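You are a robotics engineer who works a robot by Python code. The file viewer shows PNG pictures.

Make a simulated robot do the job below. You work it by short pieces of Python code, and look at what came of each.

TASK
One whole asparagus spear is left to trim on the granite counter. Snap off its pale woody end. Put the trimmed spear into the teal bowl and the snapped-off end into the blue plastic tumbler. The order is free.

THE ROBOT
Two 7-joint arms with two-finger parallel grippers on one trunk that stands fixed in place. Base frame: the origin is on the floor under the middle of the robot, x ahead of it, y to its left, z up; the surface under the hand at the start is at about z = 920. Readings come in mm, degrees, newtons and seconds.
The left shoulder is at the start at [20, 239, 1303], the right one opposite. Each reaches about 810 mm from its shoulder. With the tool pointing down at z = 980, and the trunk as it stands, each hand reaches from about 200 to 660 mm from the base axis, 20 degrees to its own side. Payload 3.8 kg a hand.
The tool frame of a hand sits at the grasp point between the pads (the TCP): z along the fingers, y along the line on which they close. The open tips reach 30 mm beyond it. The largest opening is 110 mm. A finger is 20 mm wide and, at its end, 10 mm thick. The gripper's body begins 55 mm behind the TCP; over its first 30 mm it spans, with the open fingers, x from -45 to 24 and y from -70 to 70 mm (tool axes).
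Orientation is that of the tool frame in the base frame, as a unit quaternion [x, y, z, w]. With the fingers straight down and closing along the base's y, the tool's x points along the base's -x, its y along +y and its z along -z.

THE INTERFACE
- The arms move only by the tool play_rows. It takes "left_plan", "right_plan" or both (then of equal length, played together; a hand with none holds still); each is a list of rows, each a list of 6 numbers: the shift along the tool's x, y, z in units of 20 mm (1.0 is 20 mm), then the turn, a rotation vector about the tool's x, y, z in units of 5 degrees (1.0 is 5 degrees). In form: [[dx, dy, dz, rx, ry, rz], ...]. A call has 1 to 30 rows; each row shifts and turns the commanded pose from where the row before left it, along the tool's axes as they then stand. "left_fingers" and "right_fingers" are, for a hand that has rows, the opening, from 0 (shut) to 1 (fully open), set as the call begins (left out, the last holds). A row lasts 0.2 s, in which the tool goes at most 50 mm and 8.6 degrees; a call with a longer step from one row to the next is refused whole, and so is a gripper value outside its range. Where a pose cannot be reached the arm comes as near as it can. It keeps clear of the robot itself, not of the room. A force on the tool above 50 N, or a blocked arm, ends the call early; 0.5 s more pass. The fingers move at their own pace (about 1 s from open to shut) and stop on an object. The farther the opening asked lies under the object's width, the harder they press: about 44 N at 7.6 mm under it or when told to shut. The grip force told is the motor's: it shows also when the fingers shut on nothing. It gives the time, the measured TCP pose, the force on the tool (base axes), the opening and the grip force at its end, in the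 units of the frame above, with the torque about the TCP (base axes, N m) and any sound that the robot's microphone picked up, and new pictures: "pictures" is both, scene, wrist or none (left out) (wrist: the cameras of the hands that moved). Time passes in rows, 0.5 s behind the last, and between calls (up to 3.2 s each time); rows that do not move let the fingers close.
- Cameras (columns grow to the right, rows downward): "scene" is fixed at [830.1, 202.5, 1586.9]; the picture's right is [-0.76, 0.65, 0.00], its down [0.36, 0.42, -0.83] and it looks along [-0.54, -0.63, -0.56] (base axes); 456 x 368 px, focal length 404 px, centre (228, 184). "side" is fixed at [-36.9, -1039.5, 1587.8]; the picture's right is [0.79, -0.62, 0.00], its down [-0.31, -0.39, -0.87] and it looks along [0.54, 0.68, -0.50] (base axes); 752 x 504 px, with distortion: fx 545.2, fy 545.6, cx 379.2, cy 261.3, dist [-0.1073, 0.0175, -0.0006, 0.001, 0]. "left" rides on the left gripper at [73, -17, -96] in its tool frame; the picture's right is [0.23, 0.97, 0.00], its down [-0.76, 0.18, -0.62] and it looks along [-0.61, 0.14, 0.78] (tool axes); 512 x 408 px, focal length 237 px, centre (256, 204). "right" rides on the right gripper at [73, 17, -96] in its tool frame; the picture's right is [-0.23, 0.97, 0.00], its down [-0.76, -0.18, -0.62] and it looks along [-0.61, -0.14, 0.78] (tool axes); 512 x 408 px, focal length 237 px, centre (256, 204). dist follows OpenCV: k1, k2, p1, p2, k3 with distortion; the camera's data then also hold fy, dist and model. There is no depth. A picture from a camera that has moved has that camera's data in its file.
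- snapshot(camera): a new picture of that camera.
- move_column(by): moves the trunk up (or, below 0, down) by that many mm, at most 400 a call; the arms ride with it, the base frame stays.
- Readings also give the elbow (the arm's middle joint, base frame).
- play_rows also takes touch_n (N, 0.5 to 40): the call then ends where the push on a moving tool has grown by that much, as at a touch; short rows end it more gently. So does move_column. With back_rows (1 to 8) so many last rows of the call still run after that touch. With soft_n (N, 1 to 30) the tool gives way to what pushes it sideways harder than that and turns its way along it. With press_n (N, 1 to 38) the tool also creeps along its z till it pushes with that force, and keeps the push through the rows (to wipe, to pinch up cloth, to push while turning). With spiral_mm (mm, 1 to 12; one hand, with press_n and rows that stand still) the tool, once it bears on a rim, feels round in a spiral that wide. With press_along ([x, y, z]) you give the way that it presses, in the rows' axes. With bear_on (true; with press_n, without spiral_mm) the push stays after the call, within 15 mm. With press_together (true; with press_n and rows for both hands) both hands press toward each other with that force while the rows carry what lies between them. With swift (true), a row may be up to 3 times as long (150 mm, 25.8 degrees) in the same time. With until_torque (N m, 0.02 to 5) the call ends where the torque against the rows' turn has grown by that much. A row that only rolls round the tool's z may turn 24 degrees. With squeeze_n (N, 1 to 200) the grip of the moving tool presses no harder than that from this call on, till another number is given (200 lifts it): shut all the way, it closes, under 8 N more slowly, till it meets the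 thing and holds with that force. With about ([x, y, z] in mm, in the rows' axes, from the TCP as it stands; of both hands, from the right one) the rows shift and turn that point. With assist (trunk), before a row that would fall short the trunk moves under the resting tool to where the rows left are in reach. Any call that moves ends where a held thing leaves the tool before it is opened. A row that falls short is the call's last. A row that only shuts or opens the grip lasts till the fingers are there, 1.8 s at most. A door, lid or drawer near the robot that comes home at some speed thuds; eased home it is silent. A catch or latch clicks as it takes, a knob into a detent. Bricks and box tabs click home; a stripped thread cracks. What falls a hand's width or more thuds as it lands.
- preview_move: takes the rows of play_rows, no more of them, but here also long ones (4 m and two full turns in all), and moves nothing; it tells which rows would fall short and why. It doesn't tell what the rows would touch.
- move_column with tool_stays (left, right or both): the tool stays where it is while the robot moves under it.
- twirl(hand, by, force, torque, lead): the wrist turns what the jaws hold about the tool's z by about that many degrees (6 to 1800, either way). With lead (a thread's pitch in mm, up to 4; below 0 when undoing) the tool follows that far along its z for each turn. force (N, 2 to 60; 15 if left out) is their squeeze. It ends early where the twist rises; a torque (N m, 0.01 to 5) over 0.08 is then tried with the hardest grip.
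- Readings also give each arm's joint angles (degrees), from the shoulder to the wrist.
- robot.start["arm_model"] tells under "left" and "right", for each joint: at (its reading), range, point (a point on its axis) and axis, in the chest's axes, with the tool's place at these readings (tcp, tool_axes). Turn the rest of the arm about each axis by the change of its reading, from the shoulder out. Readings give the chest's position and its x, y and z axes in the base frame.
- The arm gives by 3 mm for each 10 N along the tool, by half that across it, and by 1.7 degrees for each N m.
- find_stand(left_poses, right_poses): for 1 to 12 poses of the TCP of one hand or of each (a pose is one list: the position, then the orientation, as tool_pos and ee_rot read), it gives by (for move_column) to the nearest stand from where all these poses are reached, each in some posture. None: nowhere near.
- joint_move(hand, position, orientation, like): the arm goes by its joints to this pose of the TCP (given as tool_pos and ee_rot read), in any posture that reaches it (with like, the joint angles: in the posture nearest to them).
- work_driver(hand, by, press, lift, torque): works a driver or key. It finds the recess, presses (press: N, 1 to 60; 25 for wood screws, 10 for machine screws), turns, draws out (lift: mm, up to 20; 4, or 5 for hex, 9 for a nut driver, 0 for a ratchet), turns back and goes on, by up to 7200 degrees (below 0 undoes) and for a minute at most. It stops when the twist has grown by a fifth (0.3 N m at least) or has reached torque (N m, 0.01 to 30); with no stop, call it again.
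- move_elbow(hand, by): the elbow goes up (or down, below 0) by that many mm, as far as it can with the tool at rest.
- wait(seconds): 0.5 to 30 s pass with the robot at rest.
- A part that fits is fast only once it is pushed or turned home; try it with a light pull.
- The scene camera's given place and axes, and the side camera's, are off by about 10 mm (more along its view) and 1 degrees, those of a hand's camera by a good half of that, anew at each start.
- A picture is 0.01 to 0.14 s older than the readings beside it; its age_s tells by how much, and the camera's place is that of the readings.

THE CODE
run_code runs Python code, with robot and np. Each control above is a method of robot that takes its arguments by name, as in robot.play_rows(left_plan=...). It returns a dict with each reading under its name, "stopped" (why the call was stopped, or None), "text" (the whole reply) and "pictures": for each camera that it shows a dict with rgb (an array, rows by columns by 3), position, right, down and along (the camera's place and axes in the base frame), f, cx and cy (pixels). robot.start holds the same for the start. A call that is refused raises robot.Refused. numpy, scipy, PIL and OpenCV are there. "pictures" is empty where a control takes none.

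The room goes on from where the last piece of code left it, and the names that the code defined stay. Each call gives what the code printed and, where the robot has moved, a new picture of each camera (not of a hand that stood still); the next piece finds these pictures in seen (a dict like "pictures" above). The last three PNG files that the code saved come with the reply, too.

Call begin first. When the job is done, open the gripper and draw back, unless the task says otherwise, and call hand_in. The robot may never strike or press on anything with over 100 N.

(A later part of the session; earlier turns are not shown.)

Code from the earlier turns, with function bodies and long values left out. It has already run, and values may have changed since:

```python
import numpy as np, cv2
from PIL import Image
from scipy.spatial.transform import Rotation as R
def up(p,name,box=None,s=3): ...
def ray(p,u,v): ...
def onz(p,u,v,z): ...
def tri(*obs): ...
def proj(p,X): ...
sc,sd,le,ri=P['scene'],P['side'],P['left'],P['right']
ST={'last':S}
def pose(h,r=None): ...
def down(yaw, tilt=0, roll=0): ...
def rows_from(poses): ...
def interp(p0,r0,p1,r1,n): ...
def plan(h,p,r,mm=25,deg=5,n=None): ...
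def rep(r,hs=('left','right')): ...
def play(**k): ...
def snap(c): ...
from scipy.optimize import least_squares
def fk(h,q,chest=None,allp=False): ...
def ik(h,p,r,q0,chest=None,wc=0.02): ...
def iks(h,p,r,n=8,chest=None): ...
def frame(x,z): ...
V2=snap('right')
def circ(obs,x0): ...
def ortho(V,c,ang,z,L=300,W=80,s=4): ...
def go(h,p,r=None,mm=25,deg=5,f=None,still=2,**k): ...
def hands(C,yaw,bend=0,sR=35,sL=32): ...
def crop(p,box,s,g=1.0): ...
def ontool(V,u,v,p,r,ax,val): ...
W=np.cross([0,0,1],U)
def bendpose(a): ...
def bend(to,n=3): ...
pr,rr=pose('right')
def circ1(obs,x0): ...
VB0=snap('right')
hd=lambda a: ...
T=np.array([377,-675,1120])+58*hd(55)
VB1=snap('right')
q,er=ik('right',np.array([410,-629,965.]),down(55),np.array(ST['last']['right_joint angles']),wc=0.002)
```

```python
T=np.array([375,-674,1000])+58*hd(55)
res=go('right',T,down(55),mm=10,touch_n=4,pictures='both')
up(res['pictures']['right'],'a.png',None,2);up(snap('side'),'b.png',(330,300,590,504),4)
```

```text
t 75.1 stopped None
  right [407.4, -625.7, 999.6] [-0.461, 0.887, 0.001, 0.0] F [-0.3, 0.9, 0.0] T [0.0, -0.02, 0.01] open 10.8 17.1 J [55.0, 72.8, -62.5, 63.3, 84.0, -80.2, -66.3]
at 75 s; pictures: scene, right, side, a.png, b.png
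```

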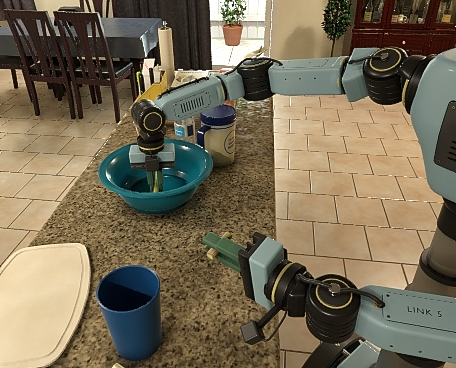

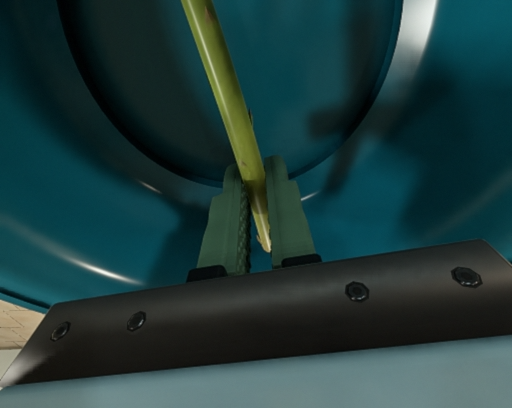

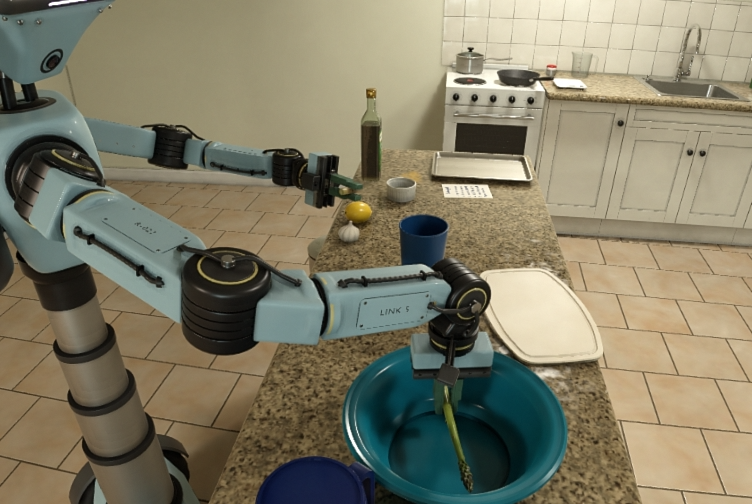

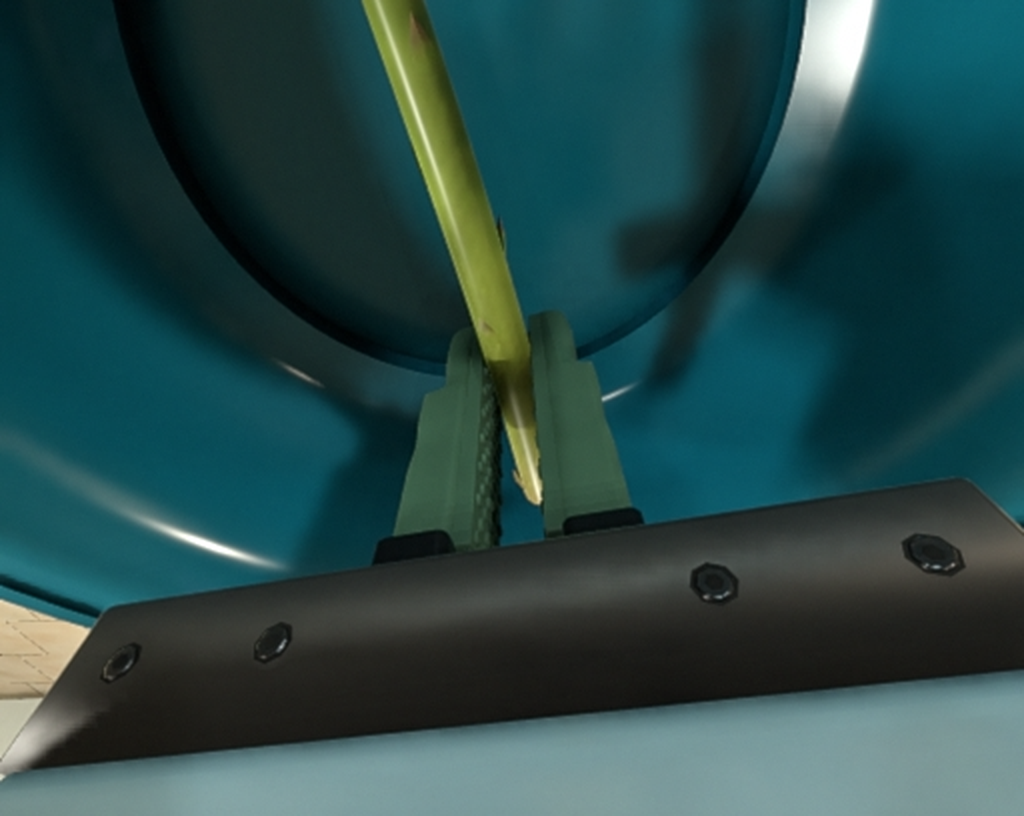

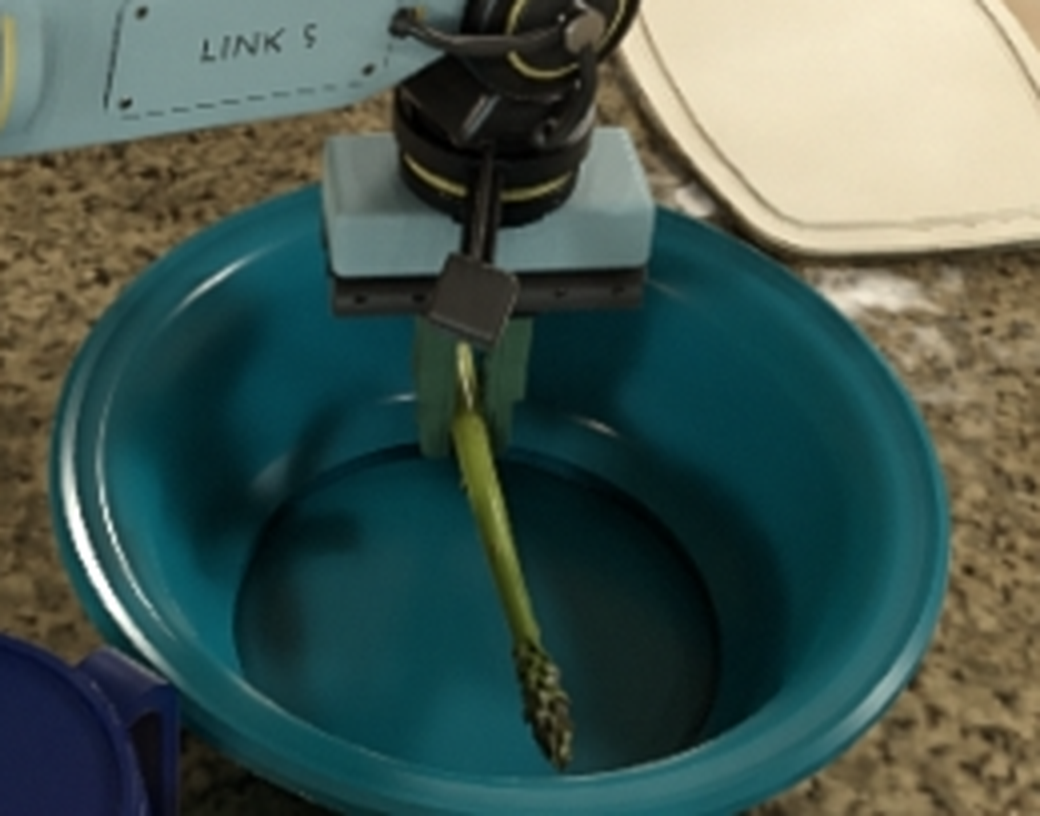

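```python
res=play(right_plan=[[0]*6]*2,squeeze_n=7);rep(res,('right',))
res=play(right_plan=[[0,0,0.1,0,0,0]]*14+[[0]*6]*2,touch_n=1.5,pictures='both');rep(res,('right',))
up(snap('side'),'b.png',(330,300,590,504),4)
```

```text
t 75.6 stopped None
  right [407.6, -625.6, 999.8] [-0.461, 0.887, 0.0, 0.0] F [0.5, 0.0, 0.0] T [0.02, 0.0, -0.01] open 10.8 17.5 J [55.1, 72.8, -62.5, 63.3, 84.0, -80.2, -66.3]
t 79.0 stopped None
  right [408.7, -626.1, 971.7] [-0.461, 0.887, 0.0, 0.0] F [0.0, 0.6, -0.4] T [-0.02, 0.0, 0.02] open 10.8 18.1 J [52.6, 70.6, -62.8, 60.1, 84.0, -76.9, -67.5]
at 79 s; pictures: scene, right, side, b.png
```

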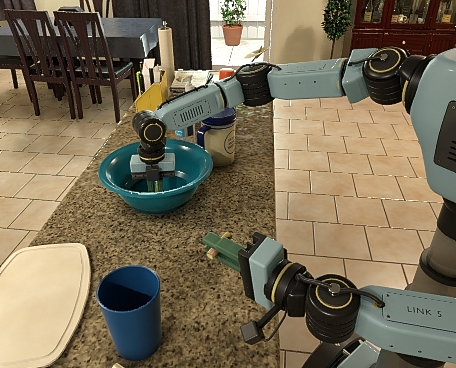

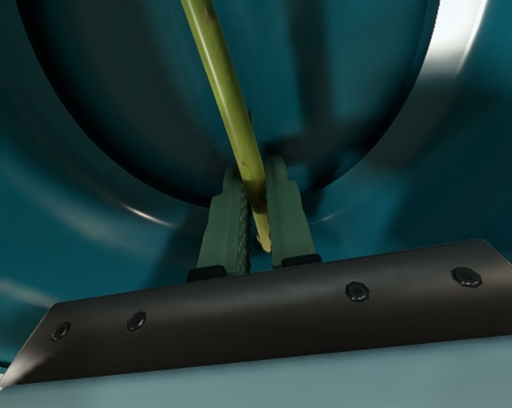

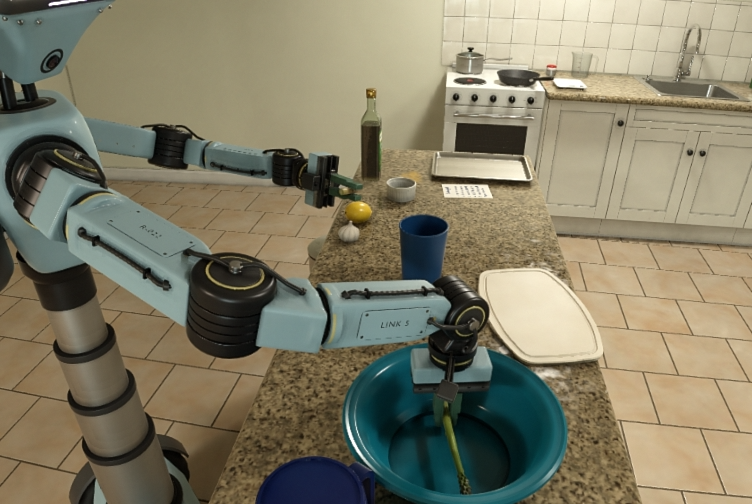

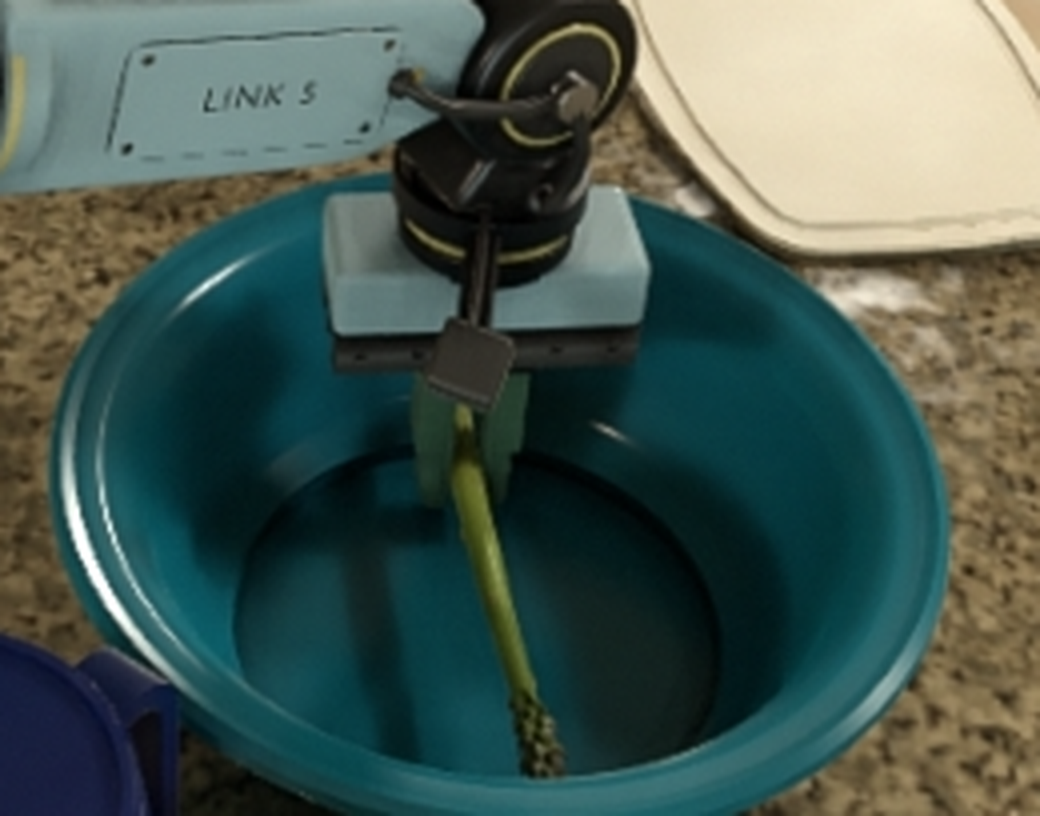

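```python
res=play(right_plan=[[0]*6]*3,right_fingers=0,squeeze_n=7);rep(res,('right',))
res=play(right_plan=[[0,0,0.075,0,0,0]]*5+[[0]*6]*2,touch_n=1.2);rep(res,('right',))
res=play(right_plan=[[0]*6]*5,right_fingers=0.3,pictures='wrist');rep(res,('right',));print(res['text'])
up(res['pictures']['right'],'a.png',None,2)
```

```text
t 79.7 stopped None
  right [408.7, -626.0, 971.7] [-0.461, 0.887, 0.0, 0.0] F [-0.2, -0.2, 0.4] T [-0.03, -0.01, 0.01] open 10.8 17.5 J [52.6, 70.6, -62.8, 60.1, 84.0, -76.9, -67.5]
t 80.7 stopped stopped in row 3 (right hand): the force on the tool changed by as much as was asked; the commanded pose now lies on the row's line, as far along as the tool got
  right [408.6, -626.4, 969.9] [-0.461, 0.887, 0.0, 0.0] F [-0.1, 0.7, -0.7] T [0.02, 0.01, -0.01] open 10.8 17.3 J [52.5, 70.5, -62.8, 60.0, 84.0, -76.8, -67.6]
t 82.1 stopped None
  right [408.2, -625.6, 969.8] [-0.461, 0.887, 0.0, 0.0] F [1.0, -0.1, -0.5] T [-0.02, 0.03, 0.01] open 32.7 0.1 J [52.3, 70.7, -62.8, 60.4, 84.1, -76.7, -67.4]
t: 82.1
left_tool_pos: [546.6, -177.2, 1149.4]
left_ee_rot: [0.692, 0.144, -0.002, 0.708]
left_force: [-0.1, 0.4, -0.1]
left_mean force: [-0.04, -0.09, 0.01]
left_wrist_torque: [0.01, 0.02, 0.0]
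left_opening: 12.4
left_gripper_force: 13.4
left_joint angles: [66.2, 5.2, -78.3, 63.0, -18.2, 22.6, 4.1]
left_elbow: [318.1, 240.8, 1179.0]
right_tool_pos: [408.2, -625.6, 969.8]
right_ee_rot: [-0.461, 0.887, 0.0, 0.0]
right_force: [1.0, -0.1, -0.5]
right_mean force: [0.05, -0.09, 0.04]
right_wrist_torque: [-0.02, 0.03, 0.01]
right_opening: 32.7
right_gripper_force: 0.1
right_joint angles: [52.3, 70.7, -62.8, 60.4, 84.1, -76.7, -67.4]
right_elbow: [132.3, -532.3, 1231.5]
right joints allow a turn about the tool's z of: [240.0, -100.0]
trunk travel left (down, up): [-398.0, 172.0]
chest position: [-0.0, -0.1, 1300.5]
chest axes: [[1.0, 0.0, 0.0], [0.0, 1.0, 0.0], [0.0, 0.0, 1.0]]
at 82 s; pictures: scene, right, side, a.png
```

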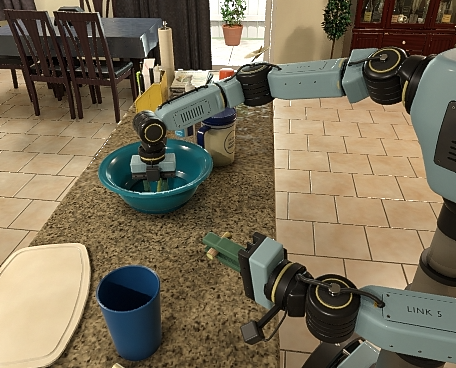

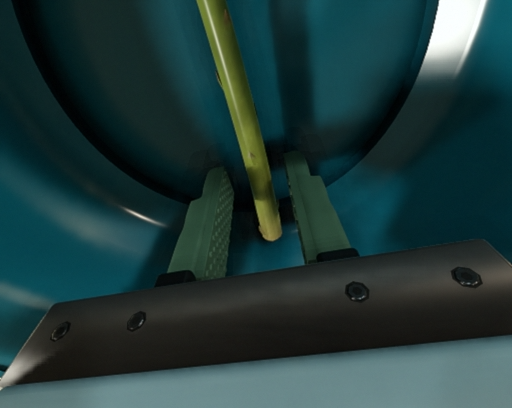

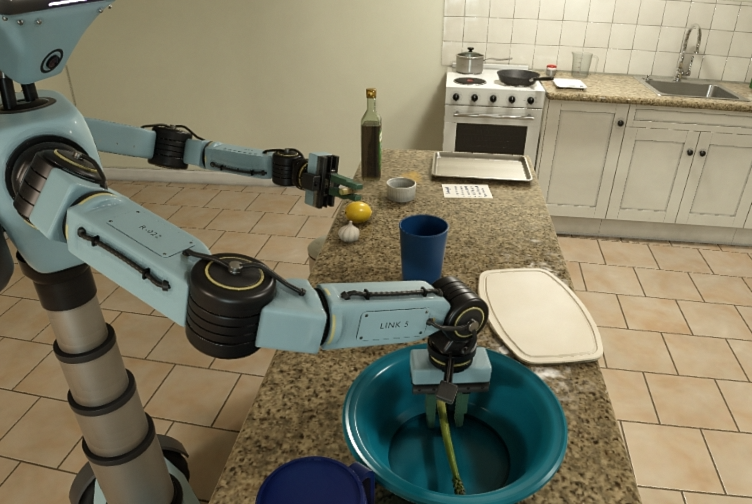

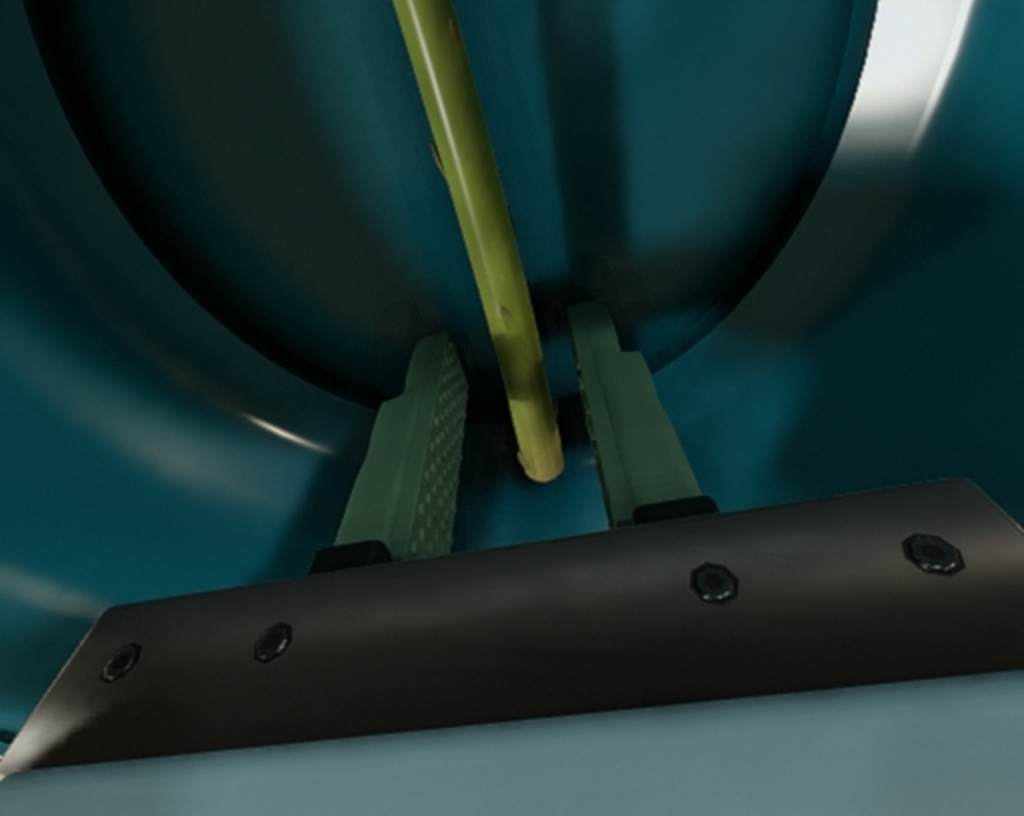

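```python
p,r=pose('right')
res=go('right',p+[0,0,130],r,mm=12)
res=go('right',np.array([375,-674,1160])+0*hd(55),down(55),mm=15)
VB2=snap('right');up(VB2,'a.png',None,2)
H=np.array([520,-180,1100.])
rLH=frame([0,0,-1],-W)
q,er=ik('left',H,rLH,np.array(ST['last']['left_joint angles']));print(q.round(0),er,fk('left',q,allp=True)[2][3].round(0))
q,er=ik('right',H+[0,0,45],down(102),np.array(ST['last']['right_joint angles']));print(q.round(0),er,fk('right',q,allp=True)[2][3].round(0))
for t in (15,20,25,-20):
    rt=down(0,t);q,er=ik('right',np.array([668,-277,1045.]),rt,np.array([80,30,-90,50,85,-70,20.]));print(t,rt.apply([0,0,1]).round(2),q.round(0),round(er,1))
```

```text
t 84.8 stopped None
  right [408.1, -626.5, 1101.4] [-0.461, 0.887, 0.0, 0.0] F [0.9, -0.2, -0.7] T [-0.02, -0.02, 0.03] open 32.7 0.1 J [63.8, 75.7, -56.6, 67.8, 81.2, -94.9, -65.0]
t 86.5 stopped None
  right [372.7, -671.5, 1157.7] [-0.465, 0.885, 0.001, 0.002] F [0.2, 0.3, 0.5] T [-0.01, -0.01, 0.01] open 32.7 0.0 J [69.8, 78.6, -53.4, 62.2, 78.6, -102.9, -74.3]
[ 60.   6. -79.  66. -15.  21.  73.] 0.001023740368394622 [ 304.  243. 1144.]
[ 99.  32. -99.  83.  98. -88. -52.] 0.002447854857234572 [ 305. -387. 1344.]
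15 [-0.26  0.   -0.97] [ 84.   8. -87.  11.  86. -86.   3.] 53.1
20 [-0.34  0.   -0.94] [ 84.   8. -90.  11.  89. -88.   3.] 64.2
25 [-0.42  0.   -0.91] [ 85.   8. -94.  11.  93. -90.   3.] 75.3
-20 [ 0.34  0.   -0.94] [ 76.  26. -74.  49.  67. -70.  22.] 0.0
at 87 s; pictures: scene, right, side, a.png
```

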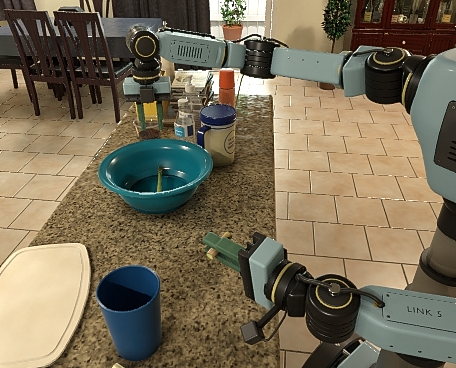

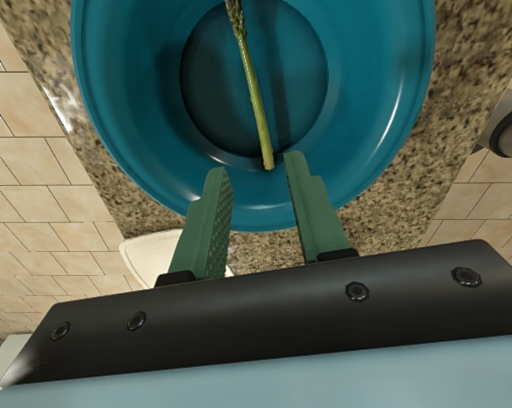

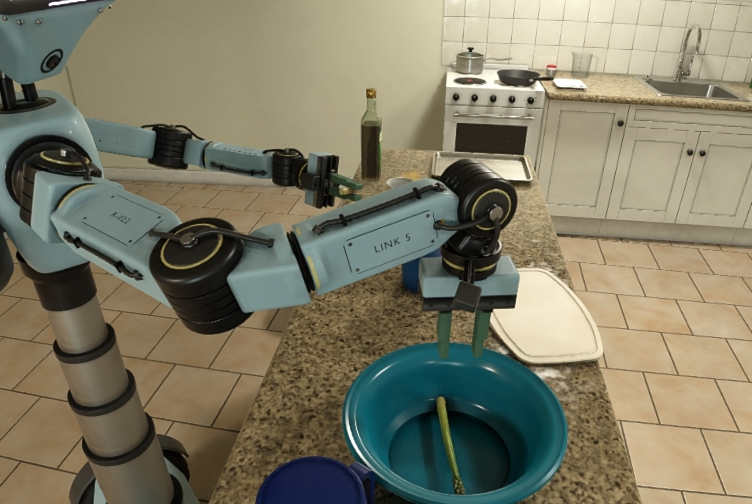

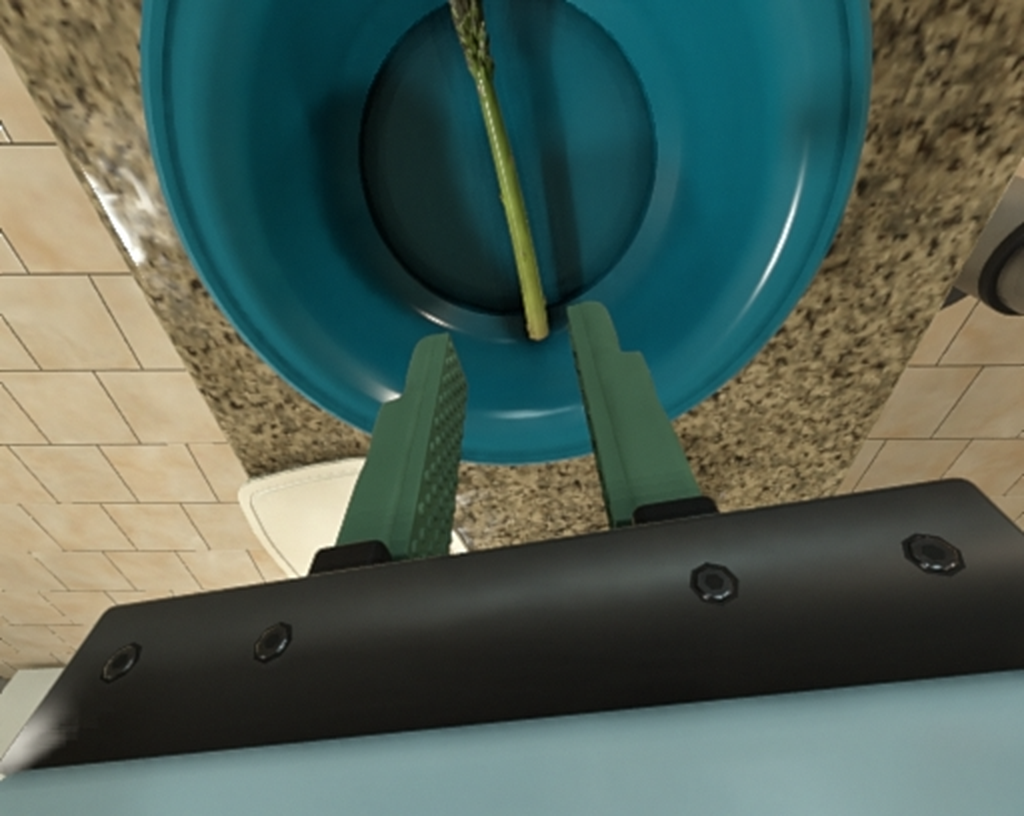

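```python
res=go('left',H,rLH,mm=10,deg=4)
res=go('right',[480,-400,1200],down(85),mm=25,deg=5)
res=go('right',H-8*W+[0,0,115]-45*W,down(102),mm=20,deg=5)
R1=snap('right')
res=go('right',H-8*W+[0,0,95],down(102),mm=12,deg=5)
R2=snap('right')
Image.fromarray(np.hstack([crop(L,(170,60,340,280),4,0.8) for L in (R1,R2)])).save('a.png')
up(snap('scene'),'b.png',(130,130,330,330),5)
```

```text
t 91.0 stopped None
  left [517.9, -180.7, 1100.6] [0.446, 0.548, -0.444, 0.551] F [0.5, -0.8, -0.4] T [0.0, 0.0, 0.02] open 12.4 13.0 J [65.6, 6.4, -88.9, 65.6, 11.1, 20.3, 55.3]
t 94.0 stopped None
  right [481.1, -403.5, 1203.2] [-0.675, 0.738, 0.001, 0.002] F [0.1, 0.2, -0.4] T [0.02, -0.01, -0.01] open 32.7 0.2 J [85.2, 58.2, -67.4, 84.9, 85.8, -108.1, -59.4]
t 96.4 stopped None
  right [533.1, -230.5, 1216.2] [0.775, -0.632, -0.001, 0.002] F [-0.3, 0.3, -0.1] T [0.02, -0.02, -0.02] open 32.7 0.2 J [92.6, 34.8, -75.8, 76.7, 88.5, -106.0, -59.6]
t 97.8 stopped None
  right [520.4, -188.1, 1192.6] [0.777, -0.629, 0.001, 0.002] F [0.5, 0.6, 0.0] T [-0.01, 0.0, 0.0] open 32.7 0.0 J [91.6, 32.3, -78.2, 81.0, 89.4, -102.9, -53.3]
at 98 s; pictures: scene, right, left, side, a.png, b.png
```

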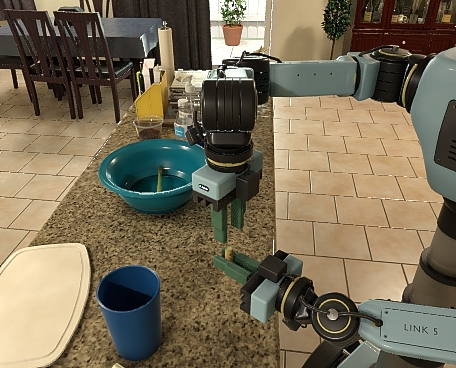

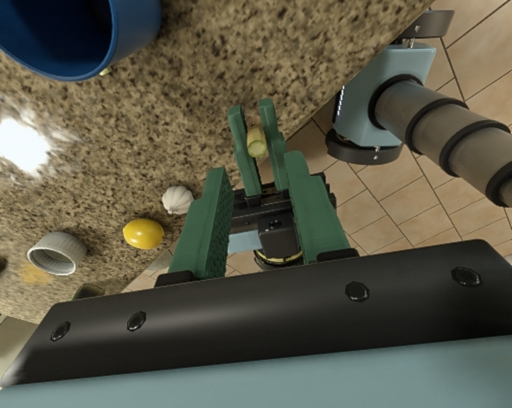

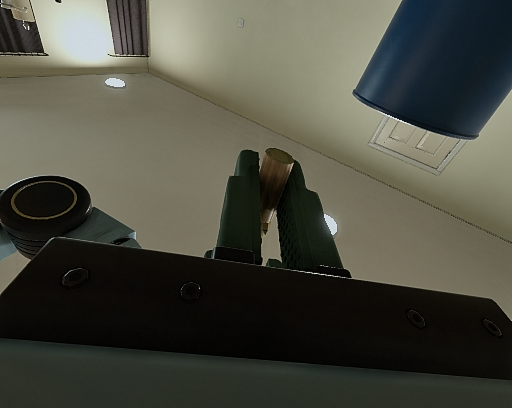

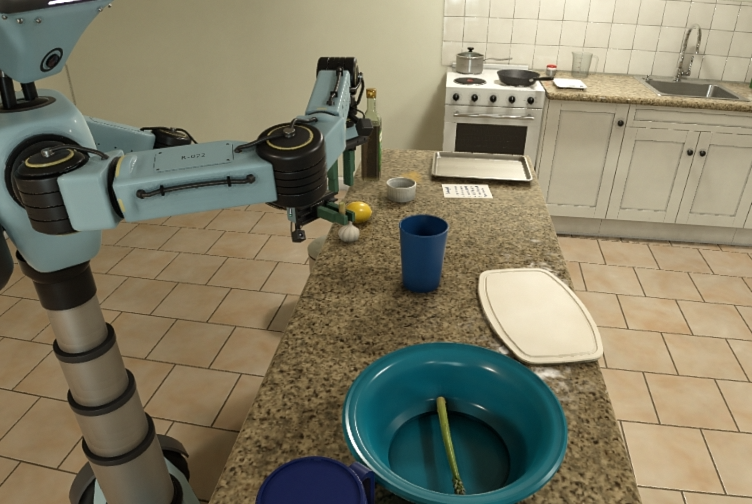

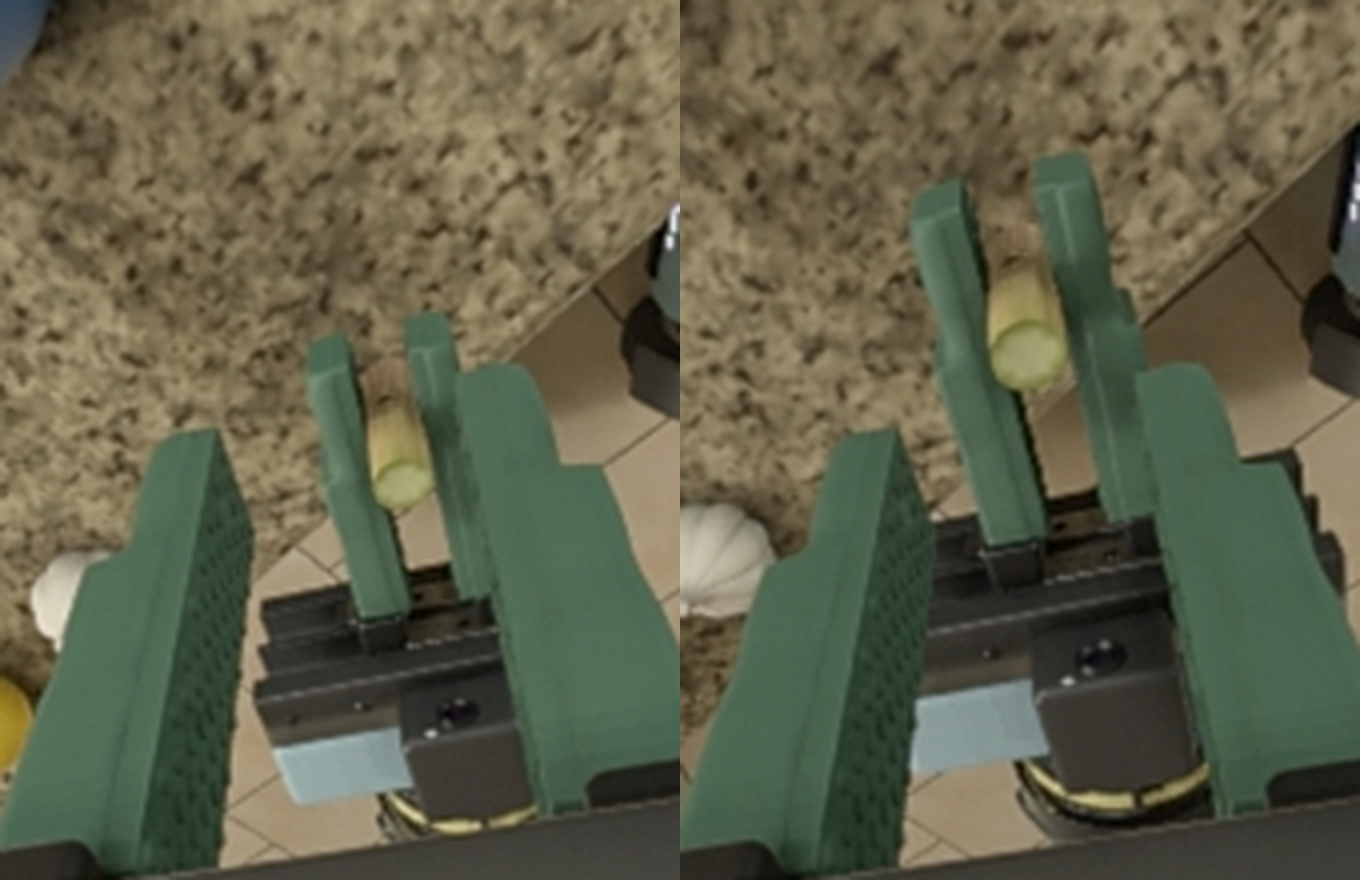

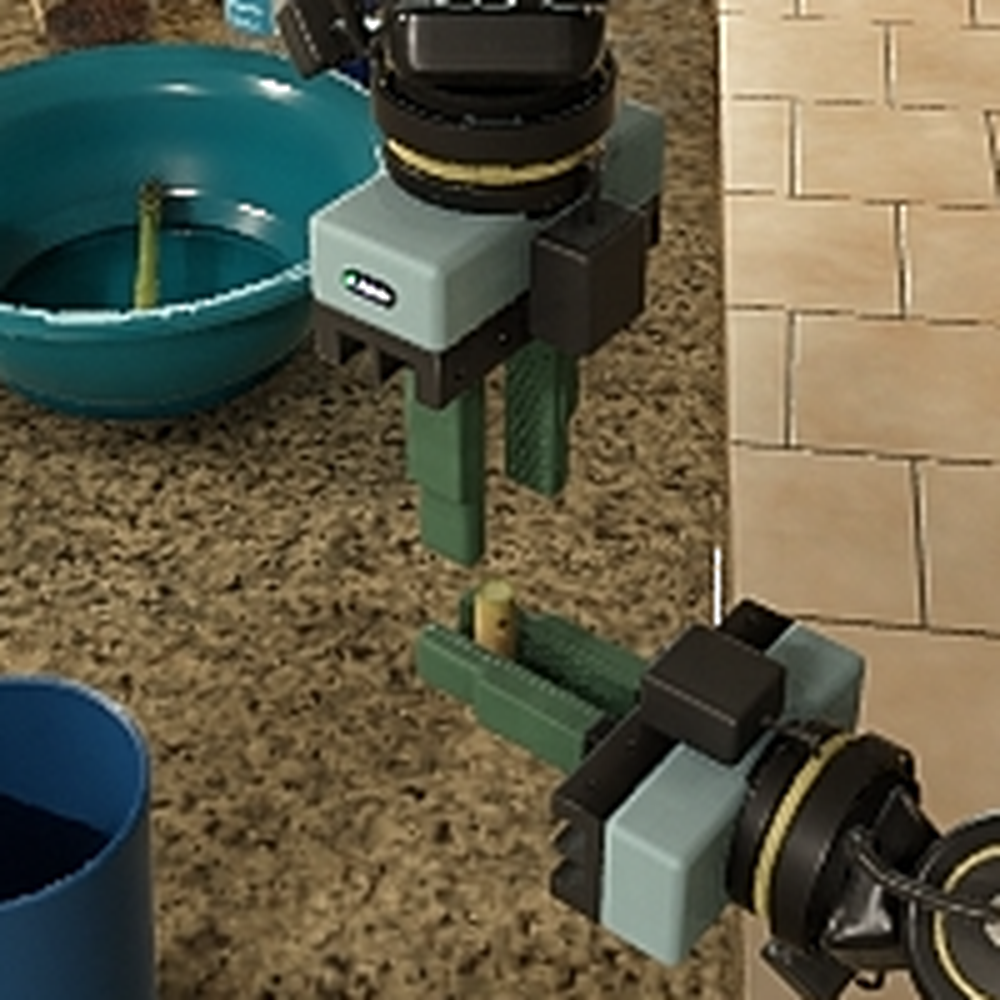

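```python
pl,rl=pose('left');pr,rr=pose('right')
Tp,err=tri((R1,170+403/4,60+484/4),(R2,170+(1028-680)/4,60+353/4));print(Tp,err,'inL',rl.inv().apply(Tp-pl).round(1),'inR',rr.inv().apply(Tp-pr).round(1))
for X in ([-10,-6.5,30],[-10,6.5,30]):
    print('left tip',X,[((proj(V,pl+rl.apply(X))-[170,60])*4).round(0) for V in (R1,R2)])
for X in ([10,-16.4,30],[10,16.4,30],[-10,-16.4,30]):
    print('own tip',X,((proj(R2,pr+rr.apply(X))-[170,60])*4).round(0))
print(tri((R1,170+357/4,60+362/4),(R2,170+(968-680)/4,60+207/4)),pl+rl.apply([-10,0,30]))
for z in (1125,1130,1135): print(z,[rl.inv().apply(onz(V,u,v,z)-pl).round(1) for V,u,v in((R1,170+403/4,60+484/4),(R2,170+(1028-680)/4,60+353/4))])
```

```text
[ 520.4 -196.6 1146.2] [0.4, 0.4] inL [-45.7  -0.7  16.1] inR [ 8.1  1.7 46.4]
left tip [-10, -6.5, 30] [array([408., 343.]), array([358., 192.])]
left tip [-10, 6.5, 30] [array([353., 355.]), array([289., 209.])]
own tip [10, -16.4, 30] [226. 417.]
own tip [10, 16.4, 30] [442. 371.]
own tip [-10, -16.4, 30] [263. 523.]
(array([ 529.7, -212.9, 1122.9]), [0.1, 0.1]) [ 524.1438777  -210.05782585 1110.51852425]
1125 [array([-24.5,   1.2,   2.2]), array([-24.5,   0.9,   6.4])]
1130 [array([-29.5,   0.8,   5.5]), array([-29.5,   0.4,   8.7])]
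1135 [array([-34.5,   0.5,   8.7]), array([-34.5,  -0. ,  11. ])]
at 98 s; pictures: none, as the robot has not moved
```

```python
Tg=pl+rl.apply([-10,0,9]);print(Tg)
res=go('right',Tg+[0,0,58],down(102),mm=8)
res=go('right',Tg+[0,0,34],down(102),mm=4,touch_n=3,pictures='both');rep(res,('left',))
pr,rr=pose('right');pl,rl=pose('left');print(rl.inv().apply(pr+rr.apply([0,0,30])-pl))
up(res['pictures']['right'],'a.png',(170,100,350,290),5)
up(snap('scene'),'b.png',(180,190,300,310),8)
up(snap('left'),'c.png',(170,100,370,290),5)
```

```text
[ 519.8014088  -189.51171204 1110.50543138]
t 99.1 stopped None
  right [520.0, -189.6, 1168.5] [0.777, -0.63, -0.001, -0.003] F [-0.2, 0.1, -0.5] T [0.0, -0.02, 0.0] open 32.7 0.1 J [89.0, 33.4, -78.6, 82.6, 87.8, -100.3, -53.2]
t 100.9 stopped None
  right [521.3, -189.1, 1143.5] [0.777, -0.629, 0.0, 0.001] F [0.4, -0.5, 0.8] T [0.01, -0.03, -0.02] open 32.7 0.0 J [86.8, 33.2, -79.4, 82.3, 86.1, -98.5, -53.4]
t 100.9 stopped None
  left [518.0, -180.7, 1100.6] [0.446, 0.548, -0.444, 0.55] F [0.1, 1.1, -0.3] T [0.02, 0.04, 0.01] open 12.4 13.3 J [65.7, 6.3, -89.2, 65.3, 12.0, 20.5, 54.5]
[-12.89048904   1.49454821   8.94434108]
at 101 s; pictures: scene, right, side, a.png, b.png, c.png
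```

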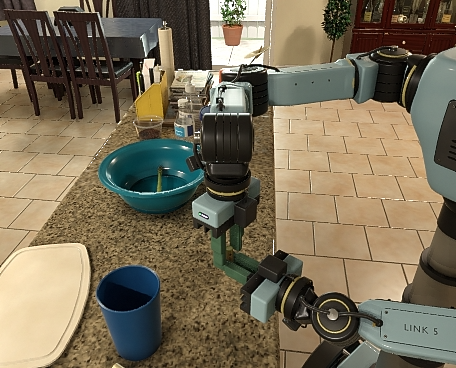

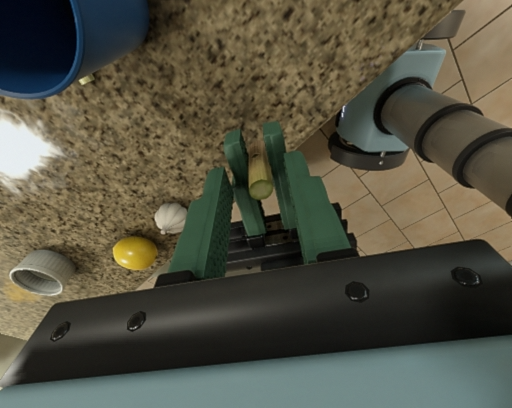

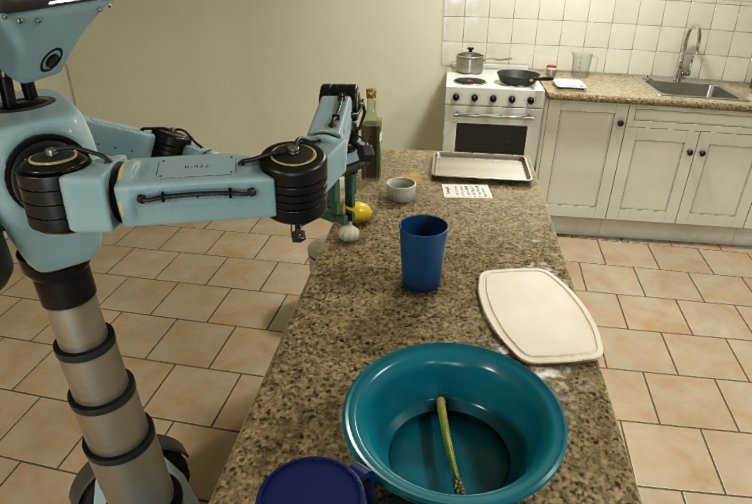

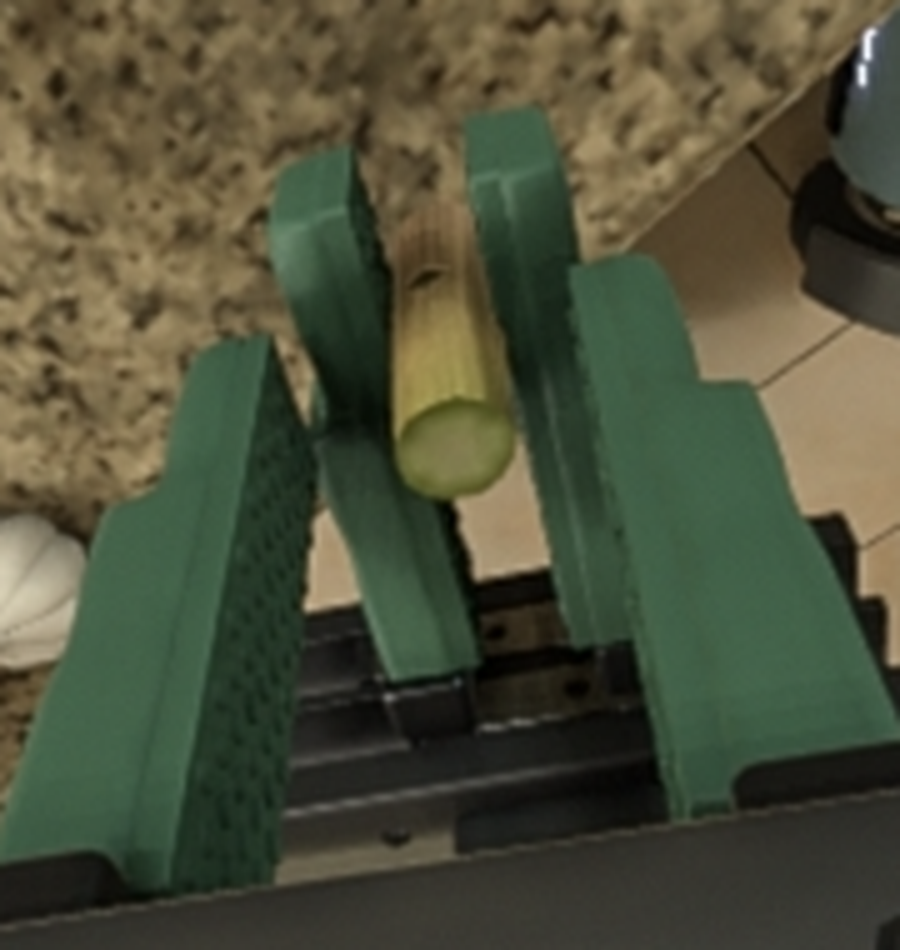

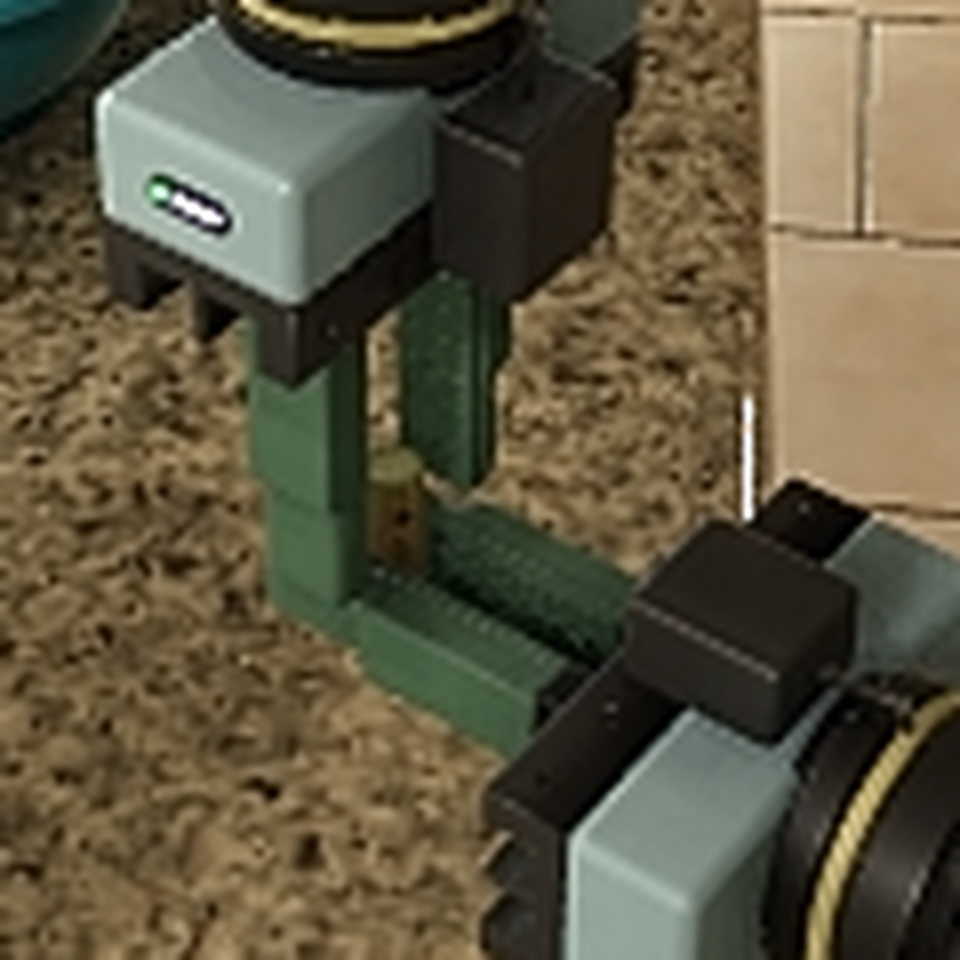

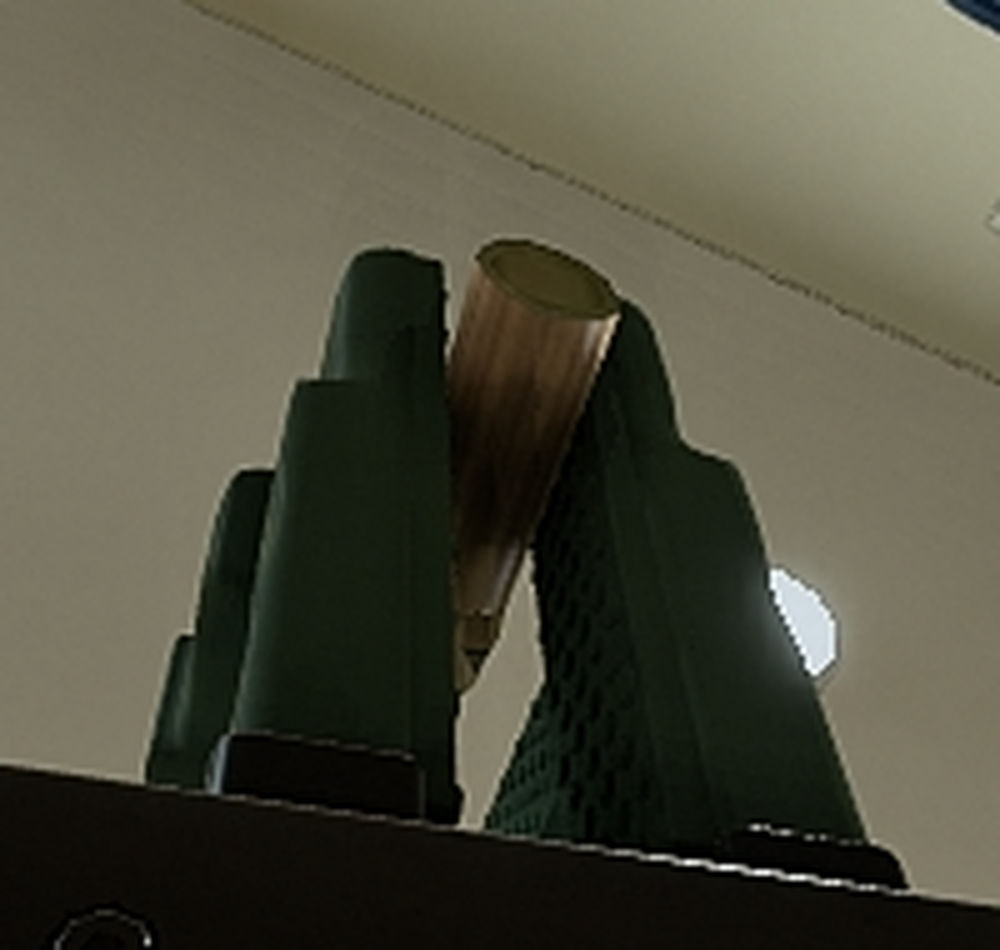

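```python
res=play(right_plan=[[-0.1,0.075,0.03,0,0,0]]+[[0]*6]*2);rep(res)
res=play(right_plan=[[0]*6]*8,right_fingers=0,squeeze_n=12,pictures='wrist');rep(res)
up(res['pictures']['right'],'a.png',(170,100,350,290),5)
up(snap('scene'),'b.png',(180,190,300,310),8)
```

```text
t 101.6 stopped None
  left [518.0, -180.6, 1100.5] [0.446, 0.548, -0.444, 0.551] F [-0.3, -0.1, 0.0] T [0.02, 0.03, 0.02] open 12.4 13.6 J [65.7, 6.3, -89.2, 65.3, 12.0, 20.5, 54.5]
  right [519.7, -188.2, 1142.4] [0.777, -0.629, 0.0, 0.001] F [0.7, -0.7, -0.3] T [-0.03, 0.01, 0.02] open 32.7 0.0 J [86.6, 33.2, -79.4, 82.8, 86.1, -98.5, -52.9]
t 105.0 stopped None
  left [518.1, -180.6, 1100.5] [0.447, 0.547, -0.444, 0.551] F [0.7, 0.7, 1.2] T [-0.04, 0.02, 0.0] open 12.4 13.4 J [65.7, 6.3, -89.2, 65.3, 12.0, 20.5, 54.5]
  right [519.6, -188.2, 1142.4] [0.777, -0.629, 0.0, 0.001] F [-0.1, -0.2, 0.4] T [-0.02, 0.04, 0.03] open 12.5 11.8 J [86.6, 33.2, -79.4, 82.8, 86.1, -98.5, -52.9]
at 105 s; pictures: scene, right, side, a.png, b.png
```

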